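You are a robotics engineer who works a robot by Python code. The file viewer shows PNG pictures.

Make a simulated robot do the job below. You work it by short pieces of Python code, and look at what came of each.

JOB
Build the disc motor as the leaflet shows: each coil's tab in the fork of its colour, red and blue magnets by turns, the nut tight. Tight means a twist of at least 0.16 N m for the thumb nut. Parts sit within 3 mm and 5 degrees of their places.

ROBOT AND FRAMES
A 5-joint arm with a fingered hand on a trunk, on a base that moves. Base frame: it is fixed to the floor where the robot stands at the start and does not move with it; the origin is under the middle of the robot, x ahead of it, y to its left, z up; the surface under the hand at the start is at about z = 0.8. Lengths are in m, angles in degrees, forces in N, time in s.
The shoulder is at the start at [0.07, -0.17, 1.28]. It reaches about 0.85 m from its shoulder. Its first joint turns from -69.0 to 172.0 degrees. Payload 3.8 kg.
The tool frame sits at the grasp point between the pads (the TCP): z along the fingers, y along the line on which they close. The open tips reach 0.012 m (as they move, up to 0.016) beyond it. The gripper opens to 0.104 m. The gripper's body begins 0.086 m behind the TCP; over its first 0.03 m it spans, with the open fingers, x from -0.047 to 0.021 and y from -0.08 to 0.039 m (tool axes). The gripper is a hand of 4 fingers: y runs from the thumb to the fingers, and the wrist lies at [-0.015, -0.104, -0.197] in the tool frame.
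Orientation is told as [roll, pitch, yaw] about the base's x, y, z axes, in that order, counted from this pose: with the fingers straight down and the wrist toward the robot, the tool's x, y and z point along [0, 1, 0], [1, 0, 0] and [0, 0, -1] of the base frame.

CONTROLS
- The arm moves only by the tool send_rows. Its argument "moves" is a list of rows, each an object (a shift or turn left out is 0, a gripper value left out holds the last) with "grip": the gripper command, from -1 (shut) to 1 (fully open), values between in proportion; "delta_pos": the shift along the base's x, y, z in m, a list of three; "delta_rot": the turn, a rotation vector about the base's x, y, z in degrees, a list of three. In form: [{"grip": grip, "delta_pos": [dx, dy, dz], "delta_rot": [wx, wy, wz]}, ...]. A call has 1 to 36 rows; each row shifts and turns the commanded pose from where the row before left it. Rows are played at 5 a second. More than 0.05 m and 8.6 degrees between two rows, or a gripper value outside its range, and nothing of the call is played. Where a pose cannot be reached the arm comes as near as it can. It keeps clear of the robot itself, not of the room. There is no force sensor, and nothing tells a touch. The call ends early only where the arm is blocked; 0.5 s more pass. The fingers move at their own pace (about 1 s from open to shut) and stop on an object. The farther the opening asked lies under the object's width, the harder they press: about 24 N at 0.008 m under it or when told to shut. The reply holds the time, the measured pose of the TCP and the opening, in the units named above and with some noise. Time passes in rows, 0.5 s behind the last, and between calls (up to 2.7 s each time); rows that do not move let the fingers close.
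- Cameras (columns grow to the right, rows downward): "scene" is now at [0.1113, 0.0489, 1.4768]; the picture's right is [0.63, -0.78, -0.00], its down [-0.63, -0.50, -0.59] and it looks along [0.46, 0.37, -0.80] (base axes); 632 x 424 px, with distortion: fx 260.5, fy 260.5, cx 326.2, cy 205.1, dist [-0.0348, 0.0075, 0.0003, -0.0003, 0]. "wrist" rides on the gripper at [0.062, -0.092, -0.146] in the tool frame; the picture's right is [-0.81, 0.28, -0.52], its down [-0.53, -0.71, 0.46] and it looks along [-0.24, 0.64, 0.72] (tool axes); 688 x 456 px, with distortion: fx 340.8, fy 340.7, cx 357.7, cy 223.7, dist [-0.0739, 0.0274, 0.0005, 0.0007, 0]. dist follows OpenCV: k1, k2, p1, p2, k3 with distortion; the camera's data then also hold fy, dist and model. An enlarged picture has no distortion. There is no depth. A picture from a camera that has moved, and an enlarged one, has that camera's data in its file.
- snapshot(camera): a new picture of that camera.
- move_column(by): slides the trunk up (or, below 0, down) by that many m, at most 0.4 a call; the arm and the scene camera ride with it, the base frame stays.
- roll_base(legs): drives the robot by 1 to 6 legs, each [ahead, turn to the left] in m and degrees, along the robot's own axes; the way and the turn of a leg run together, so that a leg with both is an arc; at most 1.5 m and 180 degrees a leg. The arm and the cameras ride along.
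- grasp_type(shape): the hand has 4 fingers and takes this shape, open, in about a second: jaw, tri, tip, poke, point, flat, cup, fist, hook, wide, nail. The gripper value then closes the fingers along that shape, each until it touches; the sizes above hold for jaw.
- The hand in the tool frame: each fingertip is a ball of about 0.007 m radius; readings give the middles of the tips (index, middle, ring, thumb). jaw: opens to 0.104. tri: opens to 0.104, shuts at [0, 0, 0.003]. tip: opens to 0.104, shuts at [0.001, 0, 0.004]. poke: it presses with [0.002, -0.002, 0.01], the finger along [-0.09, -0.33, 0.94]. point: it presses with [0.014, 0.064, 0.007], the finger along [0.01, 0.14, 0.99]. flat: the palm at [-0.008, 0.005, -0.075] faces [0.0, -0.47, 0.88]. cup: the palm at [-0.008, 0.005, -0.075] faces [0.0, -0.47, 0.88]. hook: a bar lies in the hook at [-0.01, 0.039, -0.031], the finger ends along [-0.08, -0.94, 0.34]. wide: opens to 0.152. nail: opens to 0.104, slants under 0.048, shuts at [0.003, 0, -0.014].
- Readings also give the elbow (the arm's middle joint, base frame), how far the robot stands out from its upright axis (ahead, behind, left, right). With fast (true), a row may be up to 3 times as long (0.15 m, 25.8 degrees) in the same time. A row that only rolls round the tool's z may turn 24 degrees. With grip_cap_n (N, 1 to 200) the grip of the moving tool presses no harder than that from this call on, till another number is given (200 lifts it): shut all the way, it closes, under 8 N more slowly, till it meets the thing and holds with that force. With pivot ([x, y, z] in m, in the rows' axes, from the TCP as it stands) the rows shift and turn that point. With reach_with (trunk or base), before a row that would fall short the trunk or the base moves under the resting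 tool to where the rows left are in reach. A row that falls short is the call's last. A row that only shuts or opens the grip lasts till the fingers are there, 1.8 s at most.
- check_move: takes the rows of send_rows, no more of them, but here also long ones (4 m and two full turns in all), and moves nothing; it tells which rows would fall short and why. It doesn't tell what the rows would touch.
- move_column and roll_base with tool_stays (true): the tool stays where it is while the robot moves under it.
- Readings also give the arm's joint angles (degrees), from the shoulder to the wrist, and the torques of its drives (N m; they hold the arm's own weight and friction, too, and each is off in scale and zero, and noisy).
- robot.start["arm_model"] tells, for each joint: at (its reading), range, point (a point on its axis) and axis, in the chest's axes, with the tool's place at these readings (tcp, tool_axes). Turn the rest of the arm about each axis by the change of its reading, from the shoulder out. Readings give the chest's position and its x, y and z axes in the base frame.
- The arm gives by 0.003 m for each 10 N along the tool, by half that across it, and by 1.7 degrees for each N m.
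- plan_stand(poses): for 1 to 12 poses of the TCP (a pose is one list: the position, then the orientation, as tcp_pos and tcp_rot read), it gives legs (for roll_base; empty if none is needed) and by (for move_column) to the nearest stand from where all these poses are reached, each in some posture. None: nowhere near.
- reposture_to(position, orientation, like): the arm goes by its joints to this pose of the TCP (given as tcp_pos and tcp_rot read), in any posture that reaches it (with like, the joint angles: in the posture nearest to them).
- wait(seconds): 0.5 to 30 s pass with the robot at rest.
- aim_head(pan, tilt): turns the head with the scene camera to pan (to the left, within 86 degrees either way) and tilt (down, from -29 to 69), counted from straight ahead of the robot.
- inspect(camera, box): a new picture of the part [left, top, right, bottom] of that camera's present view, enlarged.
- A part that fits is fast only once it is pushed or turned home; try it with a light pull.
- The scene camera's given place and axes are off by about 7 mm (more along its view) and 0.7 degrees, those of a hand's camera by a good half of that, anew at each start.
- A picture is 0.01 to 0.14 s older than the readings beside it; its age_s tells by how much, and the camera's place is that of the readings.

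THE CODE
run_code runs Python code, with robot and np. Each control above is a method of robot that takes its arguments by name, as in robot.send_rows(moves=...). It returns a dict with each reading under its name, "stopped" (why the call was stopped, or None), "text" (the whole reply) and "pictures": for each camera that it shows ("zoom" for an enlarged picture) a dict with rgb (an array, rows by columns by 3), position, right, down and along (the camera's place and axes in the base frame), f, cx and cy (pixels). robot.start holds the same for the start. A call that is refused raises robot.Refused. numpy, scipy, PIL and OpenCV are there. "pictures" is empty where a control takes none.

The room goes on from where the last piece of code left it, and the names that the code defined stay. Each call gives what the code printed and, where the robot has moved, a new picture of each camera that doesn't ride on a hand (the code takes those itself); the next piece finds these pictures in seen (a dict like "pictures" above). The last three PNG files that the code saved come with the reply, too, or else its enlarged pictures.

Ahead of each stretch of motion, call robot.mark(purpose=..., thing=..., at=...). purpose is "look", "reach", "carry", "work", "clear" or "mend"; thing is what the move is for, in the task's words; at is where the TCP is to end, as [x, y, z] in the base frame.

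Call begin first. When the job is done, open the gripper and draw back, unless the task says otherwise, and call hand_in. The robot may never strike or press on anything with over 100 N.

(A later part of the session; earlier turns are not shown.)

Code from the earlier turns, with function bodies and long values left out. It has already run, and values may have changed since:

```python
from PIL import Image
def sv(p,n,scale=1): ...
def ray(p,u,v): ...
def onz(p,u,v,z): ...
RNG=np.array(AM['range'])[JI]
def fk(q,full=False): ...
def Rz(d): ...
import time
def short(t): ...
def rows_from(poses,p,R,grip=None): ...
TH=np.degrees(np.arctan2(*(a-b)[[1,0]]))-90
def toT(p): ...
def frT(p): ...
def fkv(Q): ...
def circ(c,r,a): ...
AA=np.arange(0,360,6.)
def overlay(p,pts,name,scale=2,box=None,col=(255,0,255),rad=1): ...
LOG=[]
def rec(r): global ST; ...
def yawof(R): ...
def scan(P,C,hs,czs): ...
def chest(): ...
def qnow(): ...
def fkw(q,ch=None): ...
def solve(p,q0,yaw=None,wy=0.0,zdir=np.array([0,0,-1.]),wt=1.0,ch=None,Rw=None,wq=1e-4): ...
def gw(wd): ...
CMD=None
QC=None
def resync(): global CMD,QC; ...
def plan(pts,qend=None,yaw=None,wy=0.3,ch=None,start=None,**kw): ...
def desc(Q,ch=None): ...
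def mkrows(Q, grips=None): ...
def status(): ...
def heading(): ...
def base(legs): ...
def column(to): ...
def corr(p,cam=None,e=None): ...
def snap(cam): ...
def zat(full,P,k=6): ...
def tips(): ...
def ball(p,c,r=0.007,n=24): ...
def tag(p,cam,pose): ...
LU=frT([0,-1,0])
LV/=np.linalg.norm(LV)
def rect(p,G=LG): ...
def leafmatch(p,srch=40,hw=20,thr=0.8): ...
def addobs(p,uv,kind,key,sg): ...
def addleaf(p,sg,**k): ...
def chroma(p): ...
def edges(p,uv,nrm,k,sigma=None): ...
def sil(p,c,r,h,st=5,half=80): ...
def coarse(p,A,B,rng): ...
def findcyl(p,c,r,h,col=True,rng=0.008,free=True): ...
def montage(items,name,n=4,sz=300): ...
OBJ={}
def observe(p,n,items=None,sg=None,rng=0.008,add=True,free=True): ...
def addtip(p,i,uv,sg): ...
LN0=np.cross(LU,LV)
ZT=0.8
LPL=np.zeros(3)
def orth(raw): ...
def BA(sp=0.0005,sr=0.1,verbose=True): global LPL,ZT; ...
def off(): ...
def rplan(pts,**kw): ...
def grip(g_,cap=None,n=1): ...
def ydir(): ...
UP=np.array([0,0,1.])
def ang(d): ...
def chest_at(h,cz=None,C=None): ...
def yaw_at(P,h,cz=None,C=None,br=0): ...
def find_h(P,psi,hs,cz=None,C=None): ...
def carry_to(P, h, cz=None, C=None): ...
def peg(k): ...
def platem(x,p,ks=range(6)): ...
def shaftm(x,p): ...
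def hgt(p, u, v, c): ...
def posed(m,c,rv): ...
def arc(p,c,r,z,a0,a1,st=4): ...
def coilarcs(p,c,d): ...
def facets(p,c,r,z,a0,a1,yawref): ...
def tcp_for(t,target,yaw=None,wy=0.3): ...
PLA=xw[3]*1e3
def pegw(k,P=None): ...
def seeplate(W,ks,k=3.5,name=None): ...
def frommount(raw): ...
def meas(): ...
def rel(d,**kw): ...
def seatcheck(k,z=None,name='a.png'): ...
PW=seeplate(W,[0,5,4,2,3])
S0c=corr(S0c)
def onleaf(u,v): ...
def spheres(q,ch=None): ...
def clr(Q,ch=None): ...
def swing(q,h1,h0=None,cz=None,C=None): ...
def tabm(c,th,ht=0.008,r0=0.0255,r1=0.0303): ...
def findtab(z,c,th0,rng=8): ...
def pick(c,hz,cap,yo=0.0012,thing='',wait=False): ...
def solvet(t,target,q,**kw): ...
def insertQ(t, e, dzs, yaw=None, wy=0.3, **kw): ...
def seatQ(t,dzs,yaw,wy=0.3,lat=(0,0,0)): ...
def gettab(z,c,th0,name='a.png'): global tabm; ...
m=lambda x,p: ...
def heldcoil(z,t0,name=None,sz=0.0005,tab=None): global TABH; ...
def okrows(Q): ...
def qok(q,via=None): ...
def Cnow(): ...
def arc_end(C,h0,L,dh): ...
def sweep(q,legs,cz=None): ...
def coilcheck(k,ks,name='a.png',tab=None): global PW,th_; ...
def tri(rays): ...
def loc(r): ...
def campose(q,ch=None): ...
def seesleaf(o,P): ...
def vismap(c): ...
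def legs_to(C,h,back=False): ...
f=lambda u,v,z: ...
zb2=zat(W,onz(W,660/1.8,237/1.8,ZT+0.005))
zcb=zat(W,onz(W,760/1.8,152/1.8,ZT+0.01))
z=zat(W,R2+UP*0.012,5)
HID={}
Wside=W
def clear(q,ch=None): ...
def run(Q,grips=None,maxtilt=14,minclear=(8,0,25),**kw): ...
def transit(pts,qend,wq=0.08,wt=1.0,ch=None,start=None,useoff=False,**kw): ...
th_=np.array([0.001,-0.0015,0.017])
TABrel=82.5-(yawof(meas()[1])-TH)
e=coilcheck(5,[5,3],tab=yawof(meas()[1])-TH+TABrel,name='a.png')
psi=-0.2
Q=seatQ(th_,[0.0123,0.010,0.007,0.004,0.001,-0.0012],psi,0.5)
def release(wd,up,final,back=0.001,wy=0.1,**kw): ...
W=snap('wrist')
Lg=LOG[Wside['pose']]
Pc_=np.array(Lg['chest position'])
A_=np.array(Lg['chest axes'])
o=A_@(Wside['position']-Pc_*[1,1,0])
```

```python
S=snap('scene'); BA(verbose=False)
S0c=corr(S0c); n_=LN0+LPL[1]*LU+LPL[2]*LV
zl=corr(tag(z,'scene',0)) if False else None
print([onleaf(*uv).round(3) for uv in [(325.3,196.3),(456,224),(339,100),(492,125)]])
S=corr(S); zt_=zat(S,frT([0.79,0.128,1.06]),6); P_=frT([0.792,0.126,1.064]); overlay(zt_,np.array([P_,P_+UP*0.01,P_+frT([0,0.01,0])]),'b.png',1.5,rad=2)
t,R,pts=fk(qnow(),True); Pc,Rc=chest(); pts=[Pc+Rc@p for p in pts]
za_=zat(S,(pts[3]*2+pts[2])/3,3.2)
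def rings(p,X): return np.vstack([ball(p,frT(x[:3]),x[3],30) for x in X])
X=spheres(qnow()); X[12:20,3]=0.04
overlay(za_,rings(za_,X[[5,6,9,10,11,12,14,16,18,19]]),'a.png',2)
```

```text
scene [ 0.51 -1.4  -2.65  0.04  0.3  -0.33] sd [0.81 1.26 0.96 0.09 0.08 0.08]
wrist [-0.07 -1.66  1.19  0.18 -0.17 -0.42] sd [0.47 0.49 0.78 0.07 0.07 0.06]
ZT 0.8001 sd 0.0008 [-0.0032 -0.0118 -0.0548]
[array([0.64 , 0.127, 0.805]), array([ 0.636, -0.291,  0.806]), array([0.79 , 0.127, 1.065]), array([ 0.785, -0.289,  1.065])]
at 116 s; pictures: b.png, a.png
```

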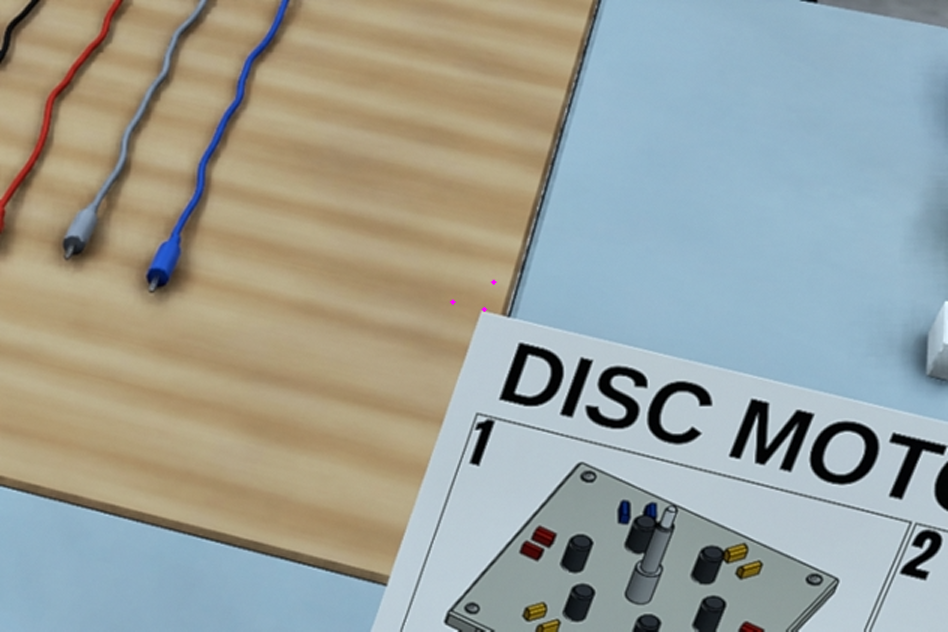

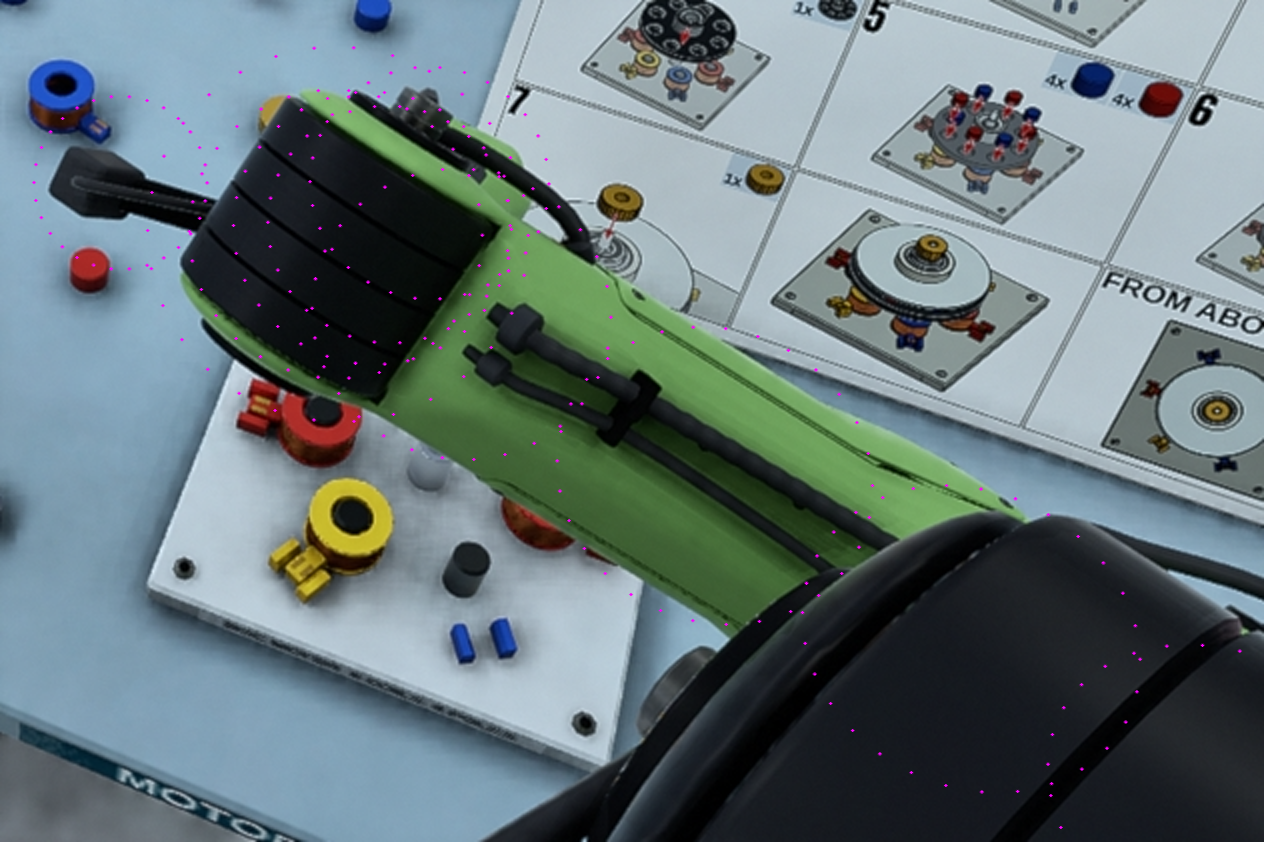

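```python
from scipy.optimize import minimize
LB=np.array([0.636,0.799]);LT=np.array([0.791,1.066]);LY=(-0.293,0.129)
HS=np.array([[0.009,0.03,0.003,.009],[-0.009,0.03,0.003,.009],[0,-0.03,0.003,.009],[0,0.045,-0.045,.02],[-0.022,0.045,-0.045,.02],[-0.012,0,-0.09,.04],[-0.012,-0.04,-0.115,.038],[0,-0.04,-0.03,.014],[-0.005,-0.045,-0.07,.025],[-0.015,-0.104,-0.197,.046],[-0.015,-0.07,-0.155,.04],[0.062,-0.092,-0.146,.02]])
FR=np.r_[np.linspace(.047,.04,4),np.linspace(.04,.034,10),.036,.04]; FS=np.linspace(0,1,16)[:,None]; US=np.linspace(0,1,8)[:,None]
def sphT(v):
    # v rows: Cx,Cy,h,cz,q1..q5 (table frame)
    v=np.atleast_2d(v); t,R,pts=fkv(v[:,4:]); n=len(v)
    A=t[:,None]+np.einsum('nij,kj->nki',R,HS[:,:3]); B=pts[2][:,None]+(pts[3]-pts[2])[:,None]*FS; C=pts[1][:,None]+(pts[2]-pts[1])[:,None]*US
    X=np.concatenate([t[:,None],A,B,C],1); a=np.radians(v[:,2]); Rh=np.zeros((n,3,3)); Rh[:,0,0]=Rh[:,1,1]=np.cos(a);Rh[:,1,0]=np.sin(a);Rh[:,0,1]=-np.sin(a);Rh[:,2,2]=1
    X=np.einsum('nij,nkj->nki',Rh,X)+np.c_[v[:,:2],v[:,3]][:,None]
    return X[:,0],Rh@R,X[:,1:]
RAD=np.r_[HS[:,3],FR,np.full(8,.052)]
def segd(P,a,b):
    d=b-a; t=np.clip((P-a)@d/(d@d),0,1); return np.linalg.norm(P-a-t[...,None]*d,axis=-1)
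GB=np.array([0.816,0.802]);GT=np.array([0.765,1.015])
def leafd(X):
    P=X[...,[0,2]]; dy=np.maximum(0,np.maximum(X[...,1]-LY[1],LY[0]-X[...,1])); d=np.hypot(segd(P,LB,LT),dy)
    dg=np.hypot(segd(P,GB,GT),np.minimum(np.abs(X[...,1]+0.212),np.abs(X[...,1]-0.048)))
    return np.minimum(d,dg)-RAD
COLP=np.array([[-0.06,-0.137],[-0.11,-0.137],[-0.06,0.137],[0.02,-0.06],[0.02,0.06]])
def basecl(v):
    v=np.atleast_2d(v); a=np.radians(v[:,2:3]); cx=v[:,:1]+COLP[:,0]*np.cos(a)-COLP[:,1]*np.sin(a)
    legs=np.array([[0.358,-0.278],[0.358,0.483]]); dl=np.linalg.norm(v[:,None,:2]-legs,axis=2)-0.33
    return np.c_[0.329-cx,dl]
def search(P,ytilt=0.0,xtilt=0.0,n=40,seed=0,yawr=None,bm=0.025,czmin=1.2):
    rs=np.random.RandomState(seed); out=[]; sc=np.array([.1,.1,30,.1,30,30,30,30,30,.05])
    lo=np.r_[-0.1,-0.1,-40,czmin,RNG[:,0]+[4,16,8,5,8],-0.3];hi=np.r_[0.32,0.3,120,1.48,RNG[:,1]-[4,4,4,5,8],0.1]
    def cons(V):
        p,R,X=sphT(V[:,:9]); c=V[:,9:10]
        eq=(p-P)*10
        iq=[(leafd(X)-c)*10,(basecl(V[:,:9])-bm)*10,np.sin(np.radians(ytilt+.3))-R[:,2,1:2],np.sin(np.radians(ytilt+.3))+R[:,2,1:2],np.sin(np.radians(xtilt+.3))-R[:,2,0:1],np.sin(np.radians(xtilt+.3))+R[:,2,0:1],-R[:,2,2:3]-0.2,(X[:,3:,2]-RAD[3:]-0.81)*10]
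        if yawr is not None: iq.append(((R[:,0,1]*np.cos(np.radians(yawr[0]))+R[:,1,1]*np.sin(np.radians(yawr[0])))/np.hypot(R[:,0,1],R[:,1,1])-np.cos(np.radians(yawr[1])))[:,None]*3)
        return eq,np.hstack(iq)
    ca={}
    def ev(x):
        k=x.tobytes()
        if k not in ca:
            ca.clear(); V=np.vstack([x,x+np.eye(10)*1e-6])*sc; e,i=cons(V); ca[k]=(e[0],(e[1:]-e[0]).T/1e-6,i[0],(i[1:]-i[0]).T/1e-6)
        return ca[k]
    for k in range(n):
        x0=np.r_[0.2,0.1,rs.uniform(10,90),rs.uniform(czmin,1.45),rs.uniform(-60,150),rs.uniform(20,140),rs.uniform(10,60),rs.uniform(-100,100),rs.uniform(-160,160),0]
        r=minimize(lambda x:-x[9],x0/sc,jac=lambda x:-np.eye(10)[9],method='SLSQP',bounds=list(zip(lo/sc,hi/sc)),constraints=[dict(type='eq',fun=lambda x:ev(x)[0],jac=lambda x:ev(x)[1]),dict(type='ineq',fun=lambda x:ev(x)[2],jac=lambda x:ev(x)[3])],options=dict(maxiter=120,ftol=1e-5))
        e=ev(r.x)
        if np.abs(e[0]).max()<1e-3 and e[2].min()>-1e-3:
            v=r.x*sc
            if all(np.abs((v-o)[4:9]).max()>12 for o in out): out.append(v)
    return sorted(out,key=lambda v:-v[9])
def show(vs,n=4):
    for v in vs[:n]:
        p,R,X=sphT(v[:9]); R=R[0]
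        print('clr %3.0f C(%.3f,%.3f) h %.0f cz %.3f'%(leafd(X).min()*1e3,*v[:4]),v[4:9].round(0),'yaw %.0f ytilt %.0f xtilt %.0f'%(np.degrees(np.arctan2(R[1,1],R[0,1])),np.degrees(np.arcsin(R[2,1])),np.degrees(np.arcsin(R[2,0]))),'wrist',X[0,9].round(2),'elbow',X[0,12].round(2))
t0=time.time()
for n,hz in (('blue2',0.019),('spacer',0.021),('bear2',0.012)):
    for yt,xt in ((0,0),(0,20),(10,20)):
        print(n,yt,xt); show(search(toT(HID[n]+UP*hz),yt,xt,n=25),3)
print(time.time()-t0)
```

```text
blue2 0 0
clr   4 C(0.248,0.059) h 45 cz 1.344 [ 45.  35.  10. -89. 137.] yaw -125 ytilt -0 xtilt -0 wrist [0.95 0.02 1.02] elbow [0.71 0.   1.17]
clr -25 C(0.185,0.161) h 43 cz 1.388 [ 21.  40.  30. -56.  88.] yaw -61 ytilt 0 xtilt -0 wrist [0.84 0.01 1.01] elbow [0.59 0.01 1.16]
clr -26 C(0.102,0.033) h 37 cz 1.339 [ 46.  31.  12. -32.  37.] yaw -17 ytilt 0 xtilt 0 wrist [ 0.8  -0.06  1.01] elbow [ 0.55 -0.06  1.16]
blue2 0 20
clr   5 C(0.247,0.060) h 46 cz 1.346 [ 44.  36.  10. -88. 125.] yaw -114 ytilt -0 xtilt -6 wrist [0.95 0.01 1.02] elbow [0.71 0.01 1.17]
clr -25 C(0.105,0.050) h 62 cz 1.312 [ 32.  50.  11. -61. 129.] yaw -95 ytilt -0 xtilt 20 wrist [0.83 0.03 1.  ] elbow [0.58 0.03 1.14]
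clr -26 C(0.110,-0.024) h 98 cz 1.284 [143. 129.  10. -41. -36.] yaw -9 ytilt 0 xtilt 20 wrist [ 0.78 -0.14  1.  ] elbow [ 0.55 -0.05  1.13]
blue2 10 20
clr  13 C(0.251,0.061) h 38 cz 1.371 [ 46.  30.  10. -80. 109.] yaw -102 ytilt -10 xtilt -11 wrist [ 0.94 -0.02  1.03] elbow [ 0.7  -0.02  1.19]
clr -25 C(0.095,0.000) h 72 cz 1.333 [ 18.  53.  11. -44.  73.] yaw -30 ytilt 10 xtilt -16 wrist [0.8  0.02 0.99] elbow [0.56 0.02 1.15]
clr -26 C(0.121,0.161) h 48 cz 1.353 [ 15.  46.  32. -42.  97.] yaw -56 ytilt 7 xtilt 12 wrist [ 0.78 -0.    0.99] elbow [ 0.54 -0.    1.13]
spacer 0 0
clr   1 C(0.251,0.060) h 39 cz 1.364 [ 40.  38.  10. -82. 128.] yaw -123 ytilt -0 xtilt -0 wrist [ 0.93 -0.1   1.02] elbow [ 0.69 -0.07  1.18]
clr -26 C(0.064,-0.074) h 53 cz 1.304 [ 42.  47.  10. -45.  64.] yaw -41 ytilt -0 xtilt -0 wrist [ 0.8  -0.14  1.02] elbow [ 0.54 -0.13  1.15]
clr -26 C(0.124,-0.011) h 84 cz 1.201 [134. 120.  10. -69. -84.] yaw 37 ytilt 0 xtilt -0 wrist [ 0.81 -0.27  1.02] elbow [ 0.58 -0.13  1.1 ]
spacer 0 20
clr  -2 C(0.249,0.060) h 42 cz 1.396 [ 34.  38.  10. -72. 112.] yaw -102 ytilt -0 xtilt -5 wrist [ 0.91 -0.1   1.02] elbow [ 0.68 -0.06  1.19]
clr -26 C(0.112,-0.022) h 57 cz 1.321 [ 30.  48.  15. -68. 135.] yaw -104 ytilt -0 xtilt 20 wrist [ 0.83 -0.08  1.  ] elbow [ 0.58 -0.07  1.14]
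clr -27 C(0.090,-0.045) h 89 cz 1.200 [134. 121.  10. -61. -90.] yaw 42 ytilt 0 xtilt -10 wrist [ 0.79 -0.25  1.02] elbow [ 0.55 -0.13  1.1 ]
spacer 10 20
clr   8 C(0.255,0.062) h 33 cz 1.200 [-42.  85.  68.  37.  98.] yaw 31 ytilt 10 xtilt 20 wrist [ 0.81 -0.34  0.98] elbow [ 0.59 -0.33  1.16]
clr   8 C(0.256,0.062) h 31 cz 1.351 [ 46.  34.  10. -81.  99.] yaw -104 ytilt -10 xtilt -14 wrist [ 0.93 -0.14  1.03] elbow [ 0.69 -0.1   1.18]
clr -26 C(0.136,-0.001) h 92 cz 1.206 [126. 126.  10. -65. -82.] yaw 37 ytilt -7 xtilt -7 wrist [ 0.82 -0.24  1.03] elbow [ 0.58 -0.1   1.11]
bear2 0 0
clr  -3 C(0.247,0.146) h 46 cz 1.310 [ 48.  35.  10. -94. 140.] yaw -127 ytilt -0 xtilt -0 wrist [0.96 0.13 1.01] elbow [0.72 0.11 1.15]
clr -25 C(0.146,0.180) h 42 cz 1.377 [ 30.  36.  23. -36.  57.] yaw -28 ytilt 0 xtilt 0 wrist [0.81 0.07 1.01] elbow [0.57 0.07 1.15]
clr -25 C(0.102,0.106) h 52 cz 1.335 [ 39.  41.  11. -36.  58.] yaw -28 ytilt 0 xtilt 0 wrist [0.81 0.07 1.01] elbow [0.57 0.06 1.16]
bear2 0 20
clr  12 C(0.118,0.222) h 62 cz 1.200 [ 41.  59.  10. -81. 135.] yaw -118 ytilt 0 xtilt 20 wrist [0.89 0.17 0.99] elbow [0.62 0.19 1.09]
clr  -1 C(0.140,0.203) h 63 cz 1.200 [ 41.  60.  10. -79.  68.] yaw -64 ytilt 0 xtilt -20 wrist [0.92 0.16 1.  ] elbow [0.65 0.17 1.09]
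clr -25 C(0.120,-0.014) h 106 cz 1.288 [ 144.  129.   10.  -44. -104.] yaw 55 ytilt 0 xtilt -20 wrist [ 0.81 -0.02  1.  ] elbow [0.56 0.03 1.13]
bear2 10 20
clr  34 C(0.133,0.209) h 68 cz 1.200 [ 33.  61.  10. -85. 136.] yaw -116 ytilt 10 xtilt 20 wrist [0.9  0.19 0.97] elbow [0.63 0.2  1.08]
clr   8 C(0.249,0.139) h 42 cz 1.341 [ 48.  32.  10. -83. 108.] yaw -99 ytilt -10 xtilt -12 wrist [0.95 0.1  1.02] elbow [0.71 0.08 1.17]
clr -25 C(0.108,-0.025) h 100 cz 1.289 [153. 126.  10. -41. -79.] yaw 27 ytilt 10 xtilt 1 wrist [ 0.8  -0.04  0.99] elbow [0.55 0.01 1.13]
224.78670978546143
at 116 s; pictures: none, as the robot has not moved
```

```python
def search(P,ytilt=0.0,xtilt=0.0,n=10,seed=0,yawr=None,bm=0.025,czmin=1.15,fam='up',x0s=None,elmin=8,tp=np.zeros(3),fixC=None):
    rs=np.random.RandomState(seed); out=[]; sc=np.array([.1,.1,30,.1,30,30,30,30,30,.05])
    lo=np.r_[-0.1,-0.1,-40,czmin,RNG[:,0]+[3,16,elmin-2,4,8],-0.3];hi=np.r_[0.32,0.3,120,1.48,RNG[:,1]-[4,4,4,4,8],0.1]
    if fixC is not None: lo[:2]=np.array(fixC)-1e-4;hi[:2]=np.array(fixC)+1e-4
    def cons(V):
        p,R,X=sphT(V[:,:9]); c=V[:,9:10]
        eq=(p+R@tp-P)*10
        iq=[(leafd(X)-c)*10,(basecl(V[:,:9])-bm)*10,np.sin(np.radians(ytilt+.3))-R[:,2,1:2],np.sin(np.radians(ytilt+.3))+R[:,2,1:2],np.sin(np.radians(xtilt+.3))-R[:,2,0:1],np.sin(np.radians(xtilt+.3))+R[:,2,0:1],-R[:,2,2:3]-0.2,(X[:,3:,2]-RAD[3:]-0.81)*10]
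        if yawr is not None: iq.append(((R[:,0,1]*np.cos(np.radians(yawr[0]))+R[:,1,1]*np.sin(np.radians(yawr[0])))/np.hypot(R[:,0,1],R[:,1,1])-np.cos(np.radians(yawr[1])))[:,None]*3)
        return eq,np.hstack(iq)
    ca={}
    def ev(x):
        k=x.tobytes()
        if k not in ca:
            ca.clear(); V=np.vstack([x,x+np.eye(10)*1e-6])*sc; e,i=cons(V); ca[k]=(e[0],(e[1:]-e[0]).T/1e-6,i[0],(i[1:]-i[0]).T/1e-6)
        return ca[k]
    for k in range(n if x0s is None else len(x0s)):
        if x0s is not None: x0=np.r_[x0s[k][:9],0.02]
        elif fam=='up': x0=np.r_[0.2,0.1,rs.uniform(40,90),rs.uniform(1.2,1.3),rs.uniform(-60,-30),rs.uniform(70,120),rs.uniform(30,60),rs.uniform(-30,80),rs.uniform(-160,160),0.03]
        else: x0=np.r_[0.2,0.1,rs.uniform(30,100),rs.uniform(1.2,1.4),rs.uniform(40,165),rs.uniform(30,140),rs.uniform(10,20),rs.uniform(-100,-60),rs.uniform(-160,160),0.03]
        r=minimize(lambda x:-x[9],np.clip(x0,lo,hi)/sc,jac=lambda x:-np.eye(10)[9],method='SLSQP',bounds=list(zip(lo/sc,hi/sc)),constraints=[dict(type='eq',fun=lambda x:ev(x)[0],jac=lambda x:ev(x)[1]),dict(type='ineq',fun=lambda x:ev(x)[2],jac=lambda x:ev(x)[3])],options=dict(maxiter=70,ftol=1e-4))
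        e=ev(r.x)
        if np.abs(e[0]).max()<2e-3 and e[2].min()>-2e-3:
            v=r.x*sc
            if all(np.abs((v-o)[4:9]).max()>12 for o in out) and v[9]>-0.02: out.append(v)
    return sorted(out,key=lambda v:-v[9])
t0=time.time(); SOL={}
for n,hz in (('blue2',0.019),('spacer',0.021),('bear2',0.012)):
    for yt,xt in ((0,0),(0,25),(12,25)):
        print(n,yt,xt); SOL[n,yt,xt]=search(toT(HID[n]+UP*hz),yt,xt,n=14); show(SOL[n,yt,xt],3)
print(time.time()-t0)
```

```text
blue2 0 0
clr  17 C(0.247,0.059) h 46 cz 1.161 [-61. 107.  57.  68.  50.] yaw 112 ytilt -0 xtilt -0 wrist [ 0.95 -0.17  1.02] elbow [ 0.72 -0.16  1.18]
blue2 0 25
clr  19 C(0.247,0.059) h 46 cz 1.164 [-62. 108.  57.  70.  37.] yaw 123 ytilt -0 xtilt -6 wrist [ 0.95 -0.17  1.02] elbow [ 0.72 -0.16  1.19]
blue2 12 25
clr  34 C(0.253,0.061) h 35 cz 1.168 [-63. 125.  70.  48.  58.] yaw 107 ytilt -12 xtilt -2 wrist [ 0.93 -0.13  1.03] elbow [ 0.72 -0.15  1.23]
spacer 0 0
clr  -8 C(0.249,0.060) h 42 cz 1.187 [-61.  97.  51.  67.  54.] yaw 93 ytilt -0 xtilt -0 wrist [ 0.9  -0.3   1.02] elbow [ 0.68 -0.23  1.18]
clr -20 C(0.249,0.060) h 41 cz 1.231 [-56.  91.  61.  46.  67.] yaw 70 ytilt -0 xtilt -0 wrist [ 0.86 -0.3   1.02] elbow [ 0.65 -0.26  1.21]
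spacer 0 25
clr  -5 C(0.251,0.061) h 38 cz 1.150 [-63. 106.  50.  76.  40.] yaw 112 ytilt -0 xtilt -4 wrist [ 0.92 -0.29  1.02] elbow [ 0.69 -0.22  1.17]
clr -12 C(0.258,0.063) h 28 cz 1.150 [-49. 104.  71.  53.  27.] yaw 109 ytilt 0 xtilt -25 wrist [ 0.85 -0.32  1.  ] elbow [ 0.63 -0.31  1.18]
spacer 12 25
clr  12 C(0.260,0.063) h 25 cz 1.157 [-63. 125.  67.  52.  56.] yaw 99 ytilt -12 xtilt -2 wrist [ 0.9  -0.25  1.04] elbow [ 0.68 -0.23  1.22]
bear2 0 0
clr  14 C(0.236,0.074) h 51 cz 1.150 [-55. 107.  64.  55.  65.] yaw 102 ytilt -0 xtilt -0 wrist [ 0.95 -0.06  1.01] elbow [ 0.73 -0.11  1.18]
bear2 0 25
clr  15 C(0.237,0.081) h 50 cz 1.150 [-56. 108.  64.  57.  53.] yaw 112 ytilt -0 xtilt -6 wrist [ 0.95 -0.06  1.01] elbow [ 0.73 -0.1   1.18]
clr  13 C(0.243,0.069) h 48 cz 1.158 [-53. 108.  73.  42.  70.] yaw 93 ytilt -0 xtilt -2 wrist [ 0.92 -0.06  1.01] elbow [ 0.72 -0.13  1.2 ]
bear2 12 25
clr  43 C(0.247,0.059) h 46 cz 1.163 [-63. 124.  70.  47.  57.] yaw 117 ytilt -12 xtilt -3 wrist [ 0.94 -0.01  1.03] elbow [ 0.75 -0.07  1.22]
33.295820474624634
at 116 s; pictures: none, as the robot has not moved
```

```python
P=toT(HID['spacer']+UP*0.019)
for yt,xt in ((0,35),(0,50),(8,35),(15,10),(20,10)):
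    print(yt,xt); x0s=[np.r_[0.255,0.062,33,1.2,-42,85,68,37,98],np.r_[0.26,0.063,25,1.157,-63,125,67,52,56],np.r_[0.256,0.062,31,1.351,46,34,10,-81,99],np.r_[0.25,0.06,40,1.2,-10,75,68,0,60],np.r_[0.25,0.06,40,1.2,10,70,60,-10,20],np.r_[0.0,-0.3,40,1.2,30,30,30,-40,-20]]
    s_=search(P,yt,xt,x0s=x0s)+search(P,yt,xt,n=6,seed=3); SOL['spacer',yt,xt]=sorted(s_,key=lambda v:-v[9]); show(SOL['spacer',yt,xt],4)
```

```text
0 35
clr  16 C(0.257,0.062) h 30 cz 1.150 [-43.  92.  68.  42. 123.] yaw 19 ytilt 0 xtilt 35 wrist [ 0.83 -0.35  0.97] elbow [ 0.6  -0.33  1.14]
clr   2 C(0.250,0.060) h 40 cz 1.364 [ 40.  39.   8. -79. 117.] yaw -112 ytilt -0 xtilt -6 wrist [ 0.93 -0.1   1.02] elbow [ 0.7  -0.06  1.18]
clr  -9 C(0.249,0.060) h 42 cz 1.185 [-61.  98.  52.  68.  43.] yaw 103 ytilt -0 xtilt -5 wrist [ 0.9  -0.3   1.02] elbow [ 0.68 -0.23  1.18]
0 50
clr  30 C(0.254,0.062) h 33 cz 1.150 [-37.  81.  59.  52. 130.] yaw 13 ytilt 0 xtilt 50 wrist [ 0.82 -0.38  0.93] elbow [ 0.58 -0.33  1.09]
clr   8 C(0.257,0.062) h 30 cz 1.150 [-46.  96.  69.  57.   9.] yaw 118 ytilt 0 xtilt -39 wrist [ 0.83 -0.34  0.98] elbow [ 0.61 -0.32  1.15]
clr   2 C(0.250,0.060) h 40 cz 1.364 [ 40.  39.   8. -79. 117.] yaw -112 ytilt -0 xtilt -6 wrist [ 0.93 -0.1   1.02] elbow [ 0.7  -0.06  1.18]
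clr  -9 C(0.249,0.060) h 42 cz 1.185 [-61.  98.  52.  68.  43.] yaw 103 ytilt -0 xtilt -5 wrist [ 0.9  -0.3   1.02] elbow [ 0.68 -0.23  1.18]
8 35
clr  26 C(0.256,0.062) h 30 cz 1.150 [-38.  86.  67.  44. 115.] yaw 22 ytilt 8 xtilt 35 wrist [ 0.82 -0.36  0.95] elbow [ 0.58 -0.34  1.11]
clr   8 C(0.255,0.062) h 32 cz 1.351 [ 47.  35.   8. -80. 107.] yaw -110 ytilt -8 xtilt -11 wrist [ 0.93 -0.13  1.03] elbow [ 0.7  -0.09  1.18]
clr   7 C(0.257,0.062) h 29 cz 1.150 [-63. 120.  61.  60.  55.] yaw 100 ytilt -8 xtilt -0 wrist [ 0.91 -0.27  1.03] elbow [ 0.69 -0.23  1.2 ]
clr   7 C(0.257,0.062) h 29 cz 1.150 [-63. 120.  61.  60.  54.] yaw 101 ytilt -8 xtilt -1 wrist [ 0.91 -0.27  1.03] elbow [ 0.69 -0.23  1.2 ]
15 10
clr  13 C(0.259,0.063) h 27 cz 1.150 [-39.  92.  75.  38.  87.] yaw 45 ytilt 15 xtilt 10 wrist [ 0.81 -0.34  0.97] elbow [ 0.58 -0.34  1.14]
clr  12 C(0.262,0.064) h 23 cz 1.150 [-63. 129.  68.  49.  67.] yaw 90 ytilt -14 xtilt 0 wrist [ 0.9  -0.25  1.03] elbow [ 0.68 -0.23  1.22]
clr   9 C(0.260,0.063) h 26 cz 1.372 [ 47.  30.   8. -73.  98.] yaw -102 ytilt -15 xtilt -10 wrist [ 0.92 -0.15  1.03] elbow [ 0.68 -0.11  1.19]
20 10
clr  22 C(0.258,0.063) h 28 cz 1.150 [-36.  87.  73.  40.  84.] yaw 45 ytilt 20 xtilt 10 wrist [ 0.81 -0.35  0.96] elbow [ 0.57 -0.35  1.12]
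clr  20 C(0.256,0.062) h 30 cz 1.150 [-39.  88.  67.  53.  55.] yaw 77 ytilt 20 xtilt -10 wrist [ 0.82 -0.35  0.97] elbow [ 0.59 -0.33  1.12]
clr  12 C(0.262,0.064) h 23 cz 1.150 [-63. 129.  68.  49.  67.] yaw 90 ytilt -14 xtilt 0 wrist [ 0.9  -0.25  1.03] elbow [ 0.68 -0.23  1.22]
clr  12 C(0.262,0.064) h 23 cz 1.150 [-63. 129.  68.  48.  74.] yaw 84 ytilt -15 xtilt 2 wrist [ 0.9  -0.25  1.03] elbow [ 0.68 -0.23  1.22]
at 116 s; pictures: none, as the robot has not moved
```

```python
Pc,Rc=chest()
def probe(x,y,seed):
    zs=np.arange(-0.56,-0.10,-(-0.025)); q=np.array(seed,float); Q=[]
    for z_ in zs:
        q=solve(Pc+Rc@[x,y,z_],q,wt=0.0,wq=0.05)
        Q.append(q)
    pre=[QC+(Q[0]-QC)*s for s in np.linspace(0,1,15)[1:]]
    rows=rows_from([fkw(q) for q in pre+Q],*CMD); t=short(robot.check_move(moves=rows)['text'])
    import re
    m=re.search(r'row (\d+)',t)
    if m:
        i=int(m.group(1))-1; q=(pre+Q)[i]; t_,R_,pts=fk(q,True); print((x,y),'row',i+1-len(pre),'tcp',t_.round(3),'wrist',pts[3].round(2),'elbow',pts[2].round(2),q.round(0),t[t.find('('):][:70])
    else: print((x,y),'free')
for x in (0.0,0.05,0.1,0.15,0.2):
    for y in (-0.02,-0.06): probe(x,y,[-35,0,60,60,-80])
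```

```text
(0.0, -0.02) row -5 tcp [ 0.221 -0.171 -0.686] wrist [ 0.05 -0.18 -0.54] elbow [-0.1  -0.18 -0.3 ] [-34.   1.  72.  21. -12.] (row 9: the arm would meet the robot's body; short by 0.005 m and 1.0 
(0.0, -0.06) row -4 tcp [ 0.163 -0.153 -0.659] wrist [-0.   -0.14 -0.51] elbow [-0.15 -0.15 -0.26] [-45.  -3.  81.  20. -34.] (row 10: the arm would meet the robot's body; short by 0.044 m and 9.0
(0.05, -0.02) row -5 tcp [ 0.262 -0.17  -0.674] wrist [ 0.08 -0.18 -0.54] elbow [-0.08 -0.18 -0.31] [-31.   1.  72.  22. -11.] (row 9: the arm would meet the robot's body; short by 0.006 m and 1.0 
(0.05, -0.06) row -5 tcp [ 0.238 -0.176 -0.648] wrist [ 0.08 -0.18 -0.49] elbow [-0.12 -0.18 -0.28] [-38.   1.  87.   7. -22.] (row 9: the arm would meet the robot's body; short by 0.004 m and 1.0 
(0.1, -0.02) row -5 tcp [ 0.3   -0.169 -0.661] wrist [ 0.11 -0.18 -0.54] elbow [-0.06 -0.18 -0.31] [-28.   1.  73.  21. -10.] (row 9: the arm would meet the robot's body; short by 0.004 m and 1.0 
(0.1, -0.06) row -5 tcp [ 0.274 -0.176 -0.637] wrist [ 0.1  -0.18 -0.49] elbow [-0.1  -0.18 -0.29] [-35.   1.  87.   7. -22.] (row 9: the arm would meet the robot's body; short by 0.005 m and 1.0 
(0.15, -0.02) row -4 tcp [ 0.306 -0.138 -0.65 ] wrist [ 0.1  -0.14 -0.55] elbow [-0.05 -0.15 -0.32] [-26.  -4.  66.  35. -20.] (row 10: the arm would meet the robot's body; short by 0.045 m and 9.0
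(0.15, -0.06) row -5 tcp [ 0.307 -0.176 -0.626] wrist [ 0.13 -0.18 -0.49] elbow [-0.09 -0.18 -0.3 ] [-32.   1.  88.   5. -22.] (row 9: the arm would meet the robot's body; short by 0.004 m and 1.0 
(0.2, -0.02) row -5 tcp [ 0.366 -0.17  -0.636] wrist [ 0.17 -0.18 -0.52] elbow [-0.03 -0.18 -0.33] [-22.   1.  74.  17. -11.] (row 9: the arm would meet the robot's body; short by 0.004 m and 1.0 
(0.2, -0.06) row -4 tcp [ 0.318 -0.152 -0.618] wrist [ 0.13 -0.14 -0.5 ] elbow [-0.08 -0.15 -0.31] [-31.  -4.  84.  16. -33.] (row 10: the arm would meet the robot's body; short by 0.034 m and 10.
at 116 s; pictures: scene
```

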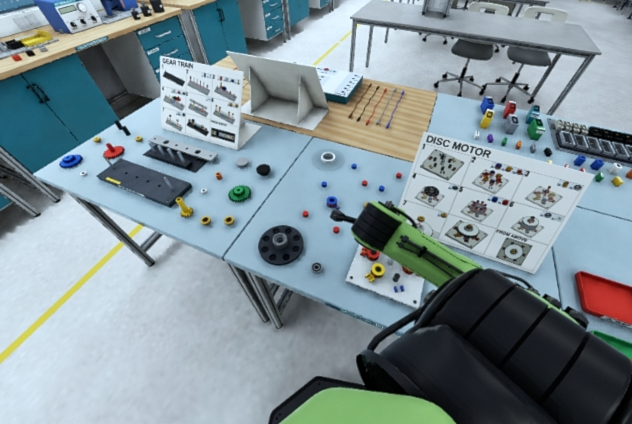

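```python
import re
rs=np.random.RandomState(1)
Qr=np.c_[rs.uniform(-8,30,400000),rs.uniform(-7,10,400000),rs.uniform(10,120,400000),rs.uniform(20,113,400000),rs.uniform(-170,170,400000)]
t_,R_,pts=fkv(Qr)
for (x,y) in [(0.04,-0.03),(0.08,-0.03),(0.12,-0.03),(0.16,-0.03),(0.2,-0.03)]:
    res_=[]
    for z_ in np.arange(-0.42,-0.12,0.03):
        d=np.linalg.norm(t_-[x,y,z_],axis=1); i=np.where(d<0.015)[0]
        if not len(i): res_.append('%.2f:?'%z_); continue
        i=i[np.argmin(pts[3][i,2]-pts[3][i,0])]; q=Qr[i]; via=q.copy(); via[3]-=50; via[1]+=5
        Qp=[QC+(np.array([20,20,80,0,0.])-QC)*s for s in np.linspace(0,1,11)[1:]]; a_=Qp[-1]
        Qp+=[a_+(via-a_)*s for s in np.linspace(0,1,15)[1:]]+[via+(q-via)*s for s in np.linspace(0,1,11)[1:]]
        t=robot.check_move(moves=rows_from([fkw(x_) for x_ in Qp],*CMD))['text']; m=re.search(r'row (\d+)',t)
        res_.append('%.2f:%s'%(z_,'ok' if not m else m.group(1)+('B' if 'body' in t else 'x')))
    print((x,y),res_)
```

```text
(0.04, -0.03) ['-0.42:?', '-0.39:?', '-0.36:?', '-0.33:?', '-0.30:?', '-0.27:?', '-0.24:?', '-0.21:?', '-0.18:?', '-0.15:?']
(0.08, -0.03) ['-0.42:?', '-0.39:?', '-0.36:?', '-0.33:?', '-0.30:?', '-0.27:?', '-0.24:?', '-0.21:?', '-0.18:?', '-0.15:?']
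(0.12, -0.03) ['-0.42:?', '-0.39:?', '-0.36:?', '-0.33:?', '-0.30:?', '-0.27:?', '-0.24:?', '-0.21:?', '-0.18:?', '-0.15:?']
(0.16, -0.03) ['-0.42:?', '-0.39:?', '-0.36:?', '-0.33:?', '-0.30:?', '-0.27:?', '-0.24:?', '-0.21:?', '-0.18:?', '-0.15:?']
(0.2, -0.03) ['-0.42:?', '-0.39:?', '-0.36:?', '-0.33:?', '-0.30:?', '-0.27:?', '-0.24:?', '-0.21:?', '-0.18:?', '-0.15:?']
at 116 s; pictures: none, as the robot has not moved
```

```python
B1=OBJ['blue1'][0]; print(Cnow(),heading(),toT(B1))
scan(toT(B1+UP*0.02),Cnow(),range(54,84,3),[1.28])
for L in (-0.08,-0.12,-0.16,-0.2):
    C=arc_end(Cnow(),66,L,0); print(L,C.round(3))
    for cz in (1.28,1.32):
        o=[]
        for h in range(58,80,2):
            y_,q=yaw_at(pegw(3)+UP*0.022,h,cz,C)
            if y_ is not None and y_<5: o.append('%d:%.0f(%d,%d,%d)'%(h,y_,q[0],q[2],q[3]))
        print('  ',cz,' '.join(o))
```

```text
[0.00716872 0.06388912] 57.991872367725094 [0.65115719 0.34191187 0.80005578]
         54    57    60    63    66    69    72    75    78    81
1.28     21    18    14    10     4    -3   -12   -27   -62   -92
-0.08 [-0.025 -0.009]
   1.28 58:5(-24,127,-85) 60:0(-26,127,-88) 62:-7(-26,127,-94) 64:-23(-22,125,-105)
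   1.32 68:-24(-26,119,-99) 70:4(-43,122,-75)
-0.12 [-0.042 -0.046]
   1.28 60:4(-18,122,-87) 62:-1(-19,123,-91) 64:-8(-19,122,-96) 66:-22(-16,120,-106)
   1.32 68:-3(-27,117,-84)
-0.16 [-0.058 -0.082]
   1.28 62:4(-12,118,-88) 64:-1(-13,118,-92) 66:-8(-13,117,-97) 68:-21(-11,115,-105)
   1.32 68:1(-19,113,-83) 70:-9(-18,112,-90)
-0.2 [-0.074 -0.119]
   1.28 64:5(-7,112,-88) 66:-0(-8,112,-92) 68:-8(-8,112,-97) 70:-19(-6,109,-104)
   1.32 68:5(-12,107,-81) 70:-1(-13,107,-85) 72:-12(-12,106,-92)
at 116 s; pictures: none, as the robot has not moved
```

```python
zcb=corr(zcb); zb2=corr(zb2)
HID['blue2']=findcyl(zcb,np.r_[HID['blue2'][:2],ZT],0.018,0.021)[0]; HID['spacer']=findcyl(zcb,np.r_[HID['spacer'][:2],ZT],0.0082,0.024)[0]; HID['bear2']=findcyl(zb2,np.r_[HID['bear2'][:2],ZT],0.016,0.009,col=False)[0]
print({k:toT(v).round(4) for k,v in HID.items()})
xu=[SOL['blue2',0,0][0],SOL['blue2',12,25][0],SOL['bear2',0,0][0],SOL['spacer',12,25][0]]
for C in [(0.235,0.06),(0.25,0.062),(0.265,0.064)]:
    print(C)
    for n,hz,yt,xt in (('bear2',0.012,0,0),('blue2',0.02,0,0),('blue2',0.021,8,3),('spacer',0.022,12,5)):
        print(n,yt,end=' '); show(search(toT(HID[n]+UP*hz),yt,xt,x0s=xu,bm=0.018,czmin=1.13,fixC=C),1)
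```

```text
{'blue2': array([ 0.9013, -0.0764,  0.8001]), 'spacer': array([ 0.8848, -0.1958,  0.8001]), 'bear2': array([0.9133, 0.0367, 0.8001])}
(0.235, 0.06)
bear2 0 clr  17 C(0.235,0.060) h 54 cz 1.142 [-58. 108.  58.  65.  57.] yaw 114 ytilt -0 xtilt -0 wrist [ 0.97 -0.05  1.01] elbow [ 0.74 -0.09  1.17]
blue2 0 clr  13 C(0.235,0.060) h 54 cz 1.184 [-63.  98.  49.  71.  48.] yaw 110 ytilt -0 xtilt -0 wrist [ 0.95 -0.17  1.02] elbow [ 0.72 -0.14  1.18]
blue2 8 clr  27 C(0.235,0.060) h 45 cz 1.195 [-63. 110.  64.  51.  56.] yaw 103 ytilt -8 xtilt -3 wrist [ 0.92 -0.15  1.03] elbow [ 0.71 -0.16  1.22]
spacer 12 clr   5 C(0.235,0.060) h 29 cz 1.150 [-63. 122.  61.  55.  63.] yaw 92 ytilt -12 xtilt -1 wrist [ 0.9  -0.25  1.04] elbow [ 0.67 -0.22  1.21]
(0.25, 0.062)
bear2 0 clr  21 C(0.250,0.062) h 48 cz 1.139 [-53. 112.  70.  51.  67.] yaw 101 ytilt -0 xtilt -0 wrist [ 0.95 -0.06  1.01] elbow [ 0.74 -0.13  1.19]
blue2 0 clr  22 C(0.250,0.062) h 48 cz 1.174 [-62. 105.  56.  68.  48.] yaw 113 ytilt -0 xtilt -0 wrist [ 0.95 -0.17  1.02] elbow [ 0.73 -0.15  1.19]
blue2 8 clr  34 C(0.250,0.062) h 43 cz 1.200 [-63. 112.  67.  48.  60.] yaw 100 ytilt -8 xtilt -1 wrist [ 0.93 -0.15  1.03] elbow [ 0.72 -0.16  1.23]
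spacer 12 clr  10 C(0.250,0.062) h 27 cz 1.156 [-63. 124.  64.  53.  62.] yaw 94 ytilt -12 xtilt -1 wrist [ 0.9  -0.25  1.04] elbow [ 0.68 -0.23  1.22]
(0.265, 0.064)
bear2 0 blue2 0 clr -16 C(0.265,0.064) h 28 cz 1.130 [-47. 119.  91.  19.  96.] yaw 58 ytilt -0 xtilt 0 wrist [ 0.86 -0.17  1.02] elbow [ 0.67 -0.25  1.22]
blue2 8 clr  12 C(0.265,0.064) h 28 cz 1.130 [-53. 127.  84.  31.  87.] yaw 75 ytilt -8 xtilt -1 wrist [ 0.89 -0.15  1.03] elbow [ 0.7  -0.2   1.23]
spacer 12 clr  16 C(0.265,0.064) h 25 cz 1.162 [-63. 125.  67.  51.  60.] yaw 95 ytilt -12 xtilt -1 wrist [ 0.9  -0.25  1.04] elbow [ 0.69 -0.23  1.22]
at 116 s; pictures: none, as the robot has not moved
```

```python
HS0=HS
def vof(q,h=None,cz=None,C=None):
    C=Cnow() if C is None else C
    return np.r_[C,heading() if h is None else h,chest()[0][2] if cz is None else cz,q]
def chv(ch): 
    P=toT(ch[0]); return [P[0],P[1],np.degrees(np.arctan2(ch[1][1,0],ch[1][0,0]))-TH,P[2]]
def spheres(q,ch=None):
    X=sphT(np.r_[chv(ch or chest()),q])[2][0]; return np.c_[X,RAD]
def clear(q,ch=None):
    X=spheres(q,ch); c=toT(PW); sh=np.hypot(np.hypot(X[:,0]-c[0],X[:,1]-c[1]),np.maximum(0,X[:,2]-0.899))-X[:,3]-0.005
    return np.array([leafd(X[:,:3]).min(),sh.min(),(X[3:,2]-X[3:,3]-0.8).min()])
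CD=(0.25,0.062)
vb=search(toT(HID['bear2']+UP*0.012),0,0,x0s=xu,bm=0.02,czmin=1.15,fixC=CD)[0]; show([vb])
qb=vb[4:9]; ch=chest_at(heading(),1.47)
Q=np.array([QC+(qb-QC)*s for s in np.linspace(0,1,13)[1:]]); desc(Q,ch); print([tuple(clr(q,ch)) for q in Q])
okrows(Q)
legs=legs_to(CD,vb[2]); print(legs,sweep(qb,legs,1.47))
S=snap('scene'); print([toT(onz(S,u,v,0.8)).round(3) for u,v in [(222,262),(300,297)]])
ze=zat(S,frT([0.33,0.35,0.8]),6); overlay(ze,frT(np.c_[np.full(9,0.33),np.linspace(0.27,0.43,9),np.full(9,0.8)]),'a.png',1.5)
```

```text
clr  17 C(0.250,0.062) h 47 cz 1.150 [-52. 110.  75.  42.  73.] yaw 92 ytilt -0 xtilt -0 wrist [ 0.93 -0.07  1.01] elbow [ 0.73 -0.14  1.2 ]
[0.545  0.1551 1.1093] yaw -3.5 tilt 9.1 [ -16.3   48.1  132.3 -101.    81.9]
[0.5801 0.159  1.1017] yaw 4.7 tilt 13.0 [-19.6  53.7 127.1 -88.   81.2]
[0.6107 0.1624 1.0957] yaw 13.7 tilt 16.0 [-22.9  59.4 121.9 -75.   80.4]
[0.6364 0.1653 1.0913] yaw 23.4 tilt 18.2 [-26.1  65.  116.6 -62.1  79.6]
[0.6568 0.1678 1.0885] yaw 33.5 tilt 19.5 [-29.4  70.6 111.4 -49.1  78.9]
[0.6719 0.1697 1.0874] yaw 43.8 tilt 19.7 [-32.7  76.3 106.2 -36.1  78.1]
[0.6817 0.1709 1.0883] yaw 54.1 tilt 18.9 [-35.9  81.9 100.9 -23.1  77.3]
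[0.6864 0.1713 1.0913] yaw 64.2 tilt 17.0 [-39.2  87.6  95.7 -10.1  76.6]
[0.6864 0.1709 1.0968] yaw 74.1 tilt 14.2 [-42.5  93.2  90.5   2.9  75.8]
[0.6821 0.1697 1.1052] yaw 83.8 tilt 10.4 [-45.7  98.9  85.2  15.8  75. ]
[0.6741 0.1681 1.1168] yaw 93.4 tilt 5.7 [-49.  104.5  80.   28.8  74.2]
[0.6631 0.1663 1.1321] yaw 103.0 tilt 0.4 [-52.3 110.2  74.8  41.8  73.5]
[(np.float64(201.0), np.float64(196.0), np.float64(319.0)), (np.float64(168.0), np.float64(192.0), np.float64(308.0)), (np.float64(141.0), np.float64(194.0), np.float64(300.0)), (np.float64(121.0), np.float64(201.0), np.float64(294.0)), (np.float64(107.0), np.float64(210.0), np.float64(291.0)), (np.float64(99.0), np.float64(220.0), np.float64(290.0)), (np.float64(97.0), np.float64(229.0), np.float64(292.0)), (np.float64(100.0), np.float64(238.0), np.float64(297.0)), (np.float64(100.0), np.float64(246.0), np.float64(305.0)), (np.float64(105.0), np.float64(253.0), np.float64(317.0)), (np.float64(114.0), np.float64(261.0), np.float64(331.0)), (np.float64(128.0), np.float64(270.0), np.float64(348.0))]
24 every row is in reach
[[0, np.float64(-58.43759891257156)], [np.float64(0.2428386311418186), 0], [0, np.float64(47.37249478514144)]] [ 54. 262. 348.]
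[array([0.32 , 0.551, 0.8  ]), array([0.318, 0.296, 0.8  ])]
at 116 s; pictures: scene, a.png
```

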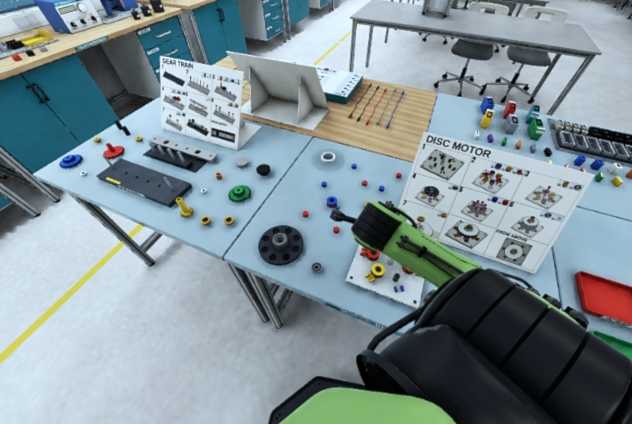

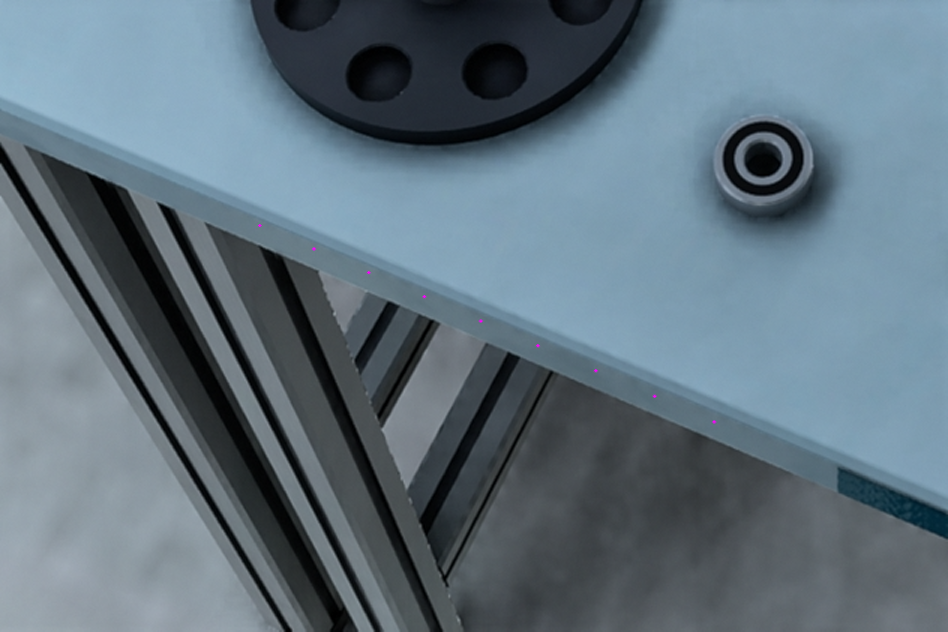

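```python
robot.mark(purpose='reach',thing='bearing',at=(HID['bear2']+UP*0.012).round(4).tolist())
column(1.47)
def jmove(qe,n=None,deg=7.0,bump=None):
    n=n or int(np.ceil(max(np.abs(qe-QC).max()/deg,3))); s_=np.linspace(0,1,n+1)[1:]; s_=0.6*s_+0.4*s_*s_*(3-2*s_)
    return np.array([QC+(qe-QC)*s+(0 if bump is None else np.sin(np.pi*s)*np.array(bump)) for s in s_])
Q=jmove(qb,deg=7.5); run(Q,np.linspace(gw(0.058),gw(0.052),len(Q)),maxtilt=25)
legs=legs_to((0.248,0.062),46.5); print(legs,sweep(QC,legs))
base(legs); status(); print(ST['text'])
W=snap('wrist'); sv(W,'w.png',1.5)
```

```text
cz [-0.0209, 0.0609, 1.4707] None t 118.6
t=123.3 T [0.6629 0.1668 1.134 ] yaw 103.3 tilt 0.13 err mm [0.19 0.78 3.97] deg [0.37 0.34 0.32] w 0.0534 q [-51.9 110.2  74.3  42.9  73.6] cz 1.4683 tq [ 8.42 10.44 -2.16  0.39  0.04] stopped None
[[0, np.float64(-58.38589698226045)], [np.float64(0.24105249647799945), 0], [0, np.float64(46.89402225573923)]] [ 52. 260. 347.]
base [0.2527 0.0617 1.4693] h 47.04 [0.2043, 0.1614, 71.7] None t 130.0
t=130.0 T [0.9152 0.0392 1.1353] yaw 92.2 tilt 0.09 err mm [0. 0. 0.] deg [0. 0. 0.] w 0.0534 q [-52.  110.2  74.7  42.3  73.5] cz 1.4693 tq [ 9.6   9.58 -1.93  0.27  0.1 ] stopped None
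clock: 130.0
tcp_pos: [0.8168, 0.4146, 1.1333]
tcp_rot: [0.0, -0.1, 116.8]
gripper_width: 0.0534
shape: tri
fingertips: [[0.0087, 0.0332, 0.0038], [-0.0088, 0.0337, 0.0043], [-0.0249, -0.0067, -0.055], [0.0006, -0.0348, 0.0038]]
joint angles: [-52.0, 110.2, 0.0, 74.7, 0.0, 42.3, 73.5]
joint torques: [9.6, 9.58, 0.29, -1.93, -0.03, 0.27, 0.1]
elbow: [0.7243, 0.179, 1.5191]
trunk travel left (down, up): [-0.922, 0.018]
robot x, y, heading: [0.2043, 0.1614, 71.7]
stands out: [0.494, 0.272, 0.309, 0.645]
chest position: [0.2043, 0.161, 1.4693]
chest axes: [[0.3162, 0.9487, 0.0005], [-0.9487, 0.3162, 0.0004], [0.0002, -0.0006, 1.0]]
head pan, tilt: [-35.0, 50.1]
at 130 s; pictures: scene, w.png
```

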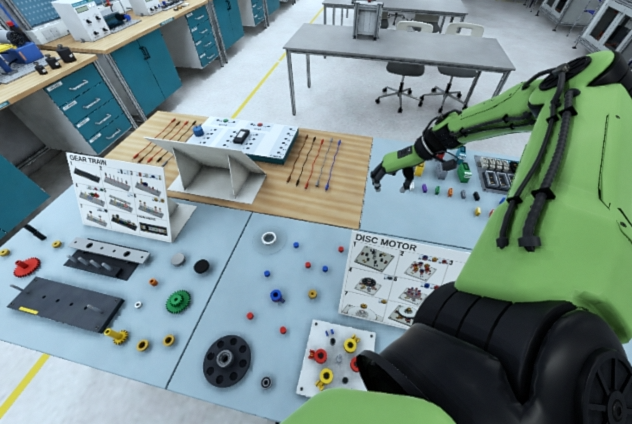

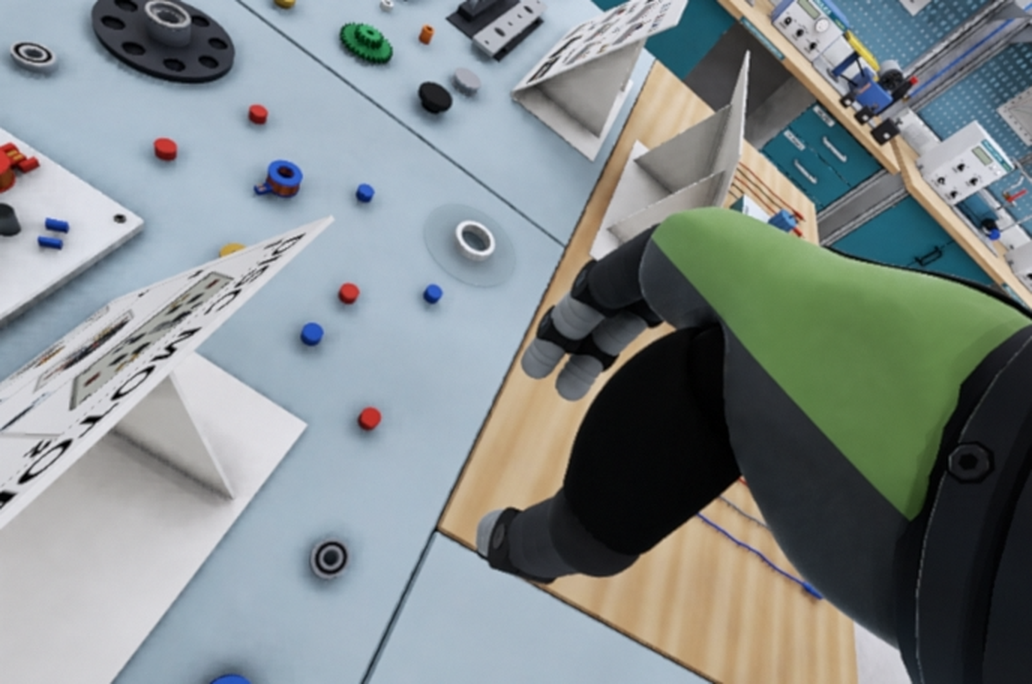

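```python
S=snap('scene'); X=spheres(QC); za_=zat(S,frT(X[19,:3]),3)
overlay(za_,np.vstack([ball(za_,frT(x[:3]),x[3],40) for x in X[[12,15,18,21,24,27]]]),'a.png',2)
edge=frT(np.c_[np.full(30,LT[0]),np.linspace(-0.05,LY[1],30),np.full(30,LT[1])]); gus=frT(np.array([[GB[0],0.048,GB[1]],[GT[0],0.048,GT[1]]]))
overlay(W,np.vstack([edge,gus,circ(HID['bear2']+UP*0.01,0.016,AA[::3])]),'b.png',1.8)
print(tri([ray(W,331/1.5,218/1.5),ray(corr(zt_),483/1.5,311/1.5)])[0]@Rz(TH))
z=zat(W,HID['bear2'],6); sv(z,'c.png',1.3)
```

```text
[0.79224959 0.12647809 1.06349686]
at 130 s; pictures: a.png, b.png, c.png
```

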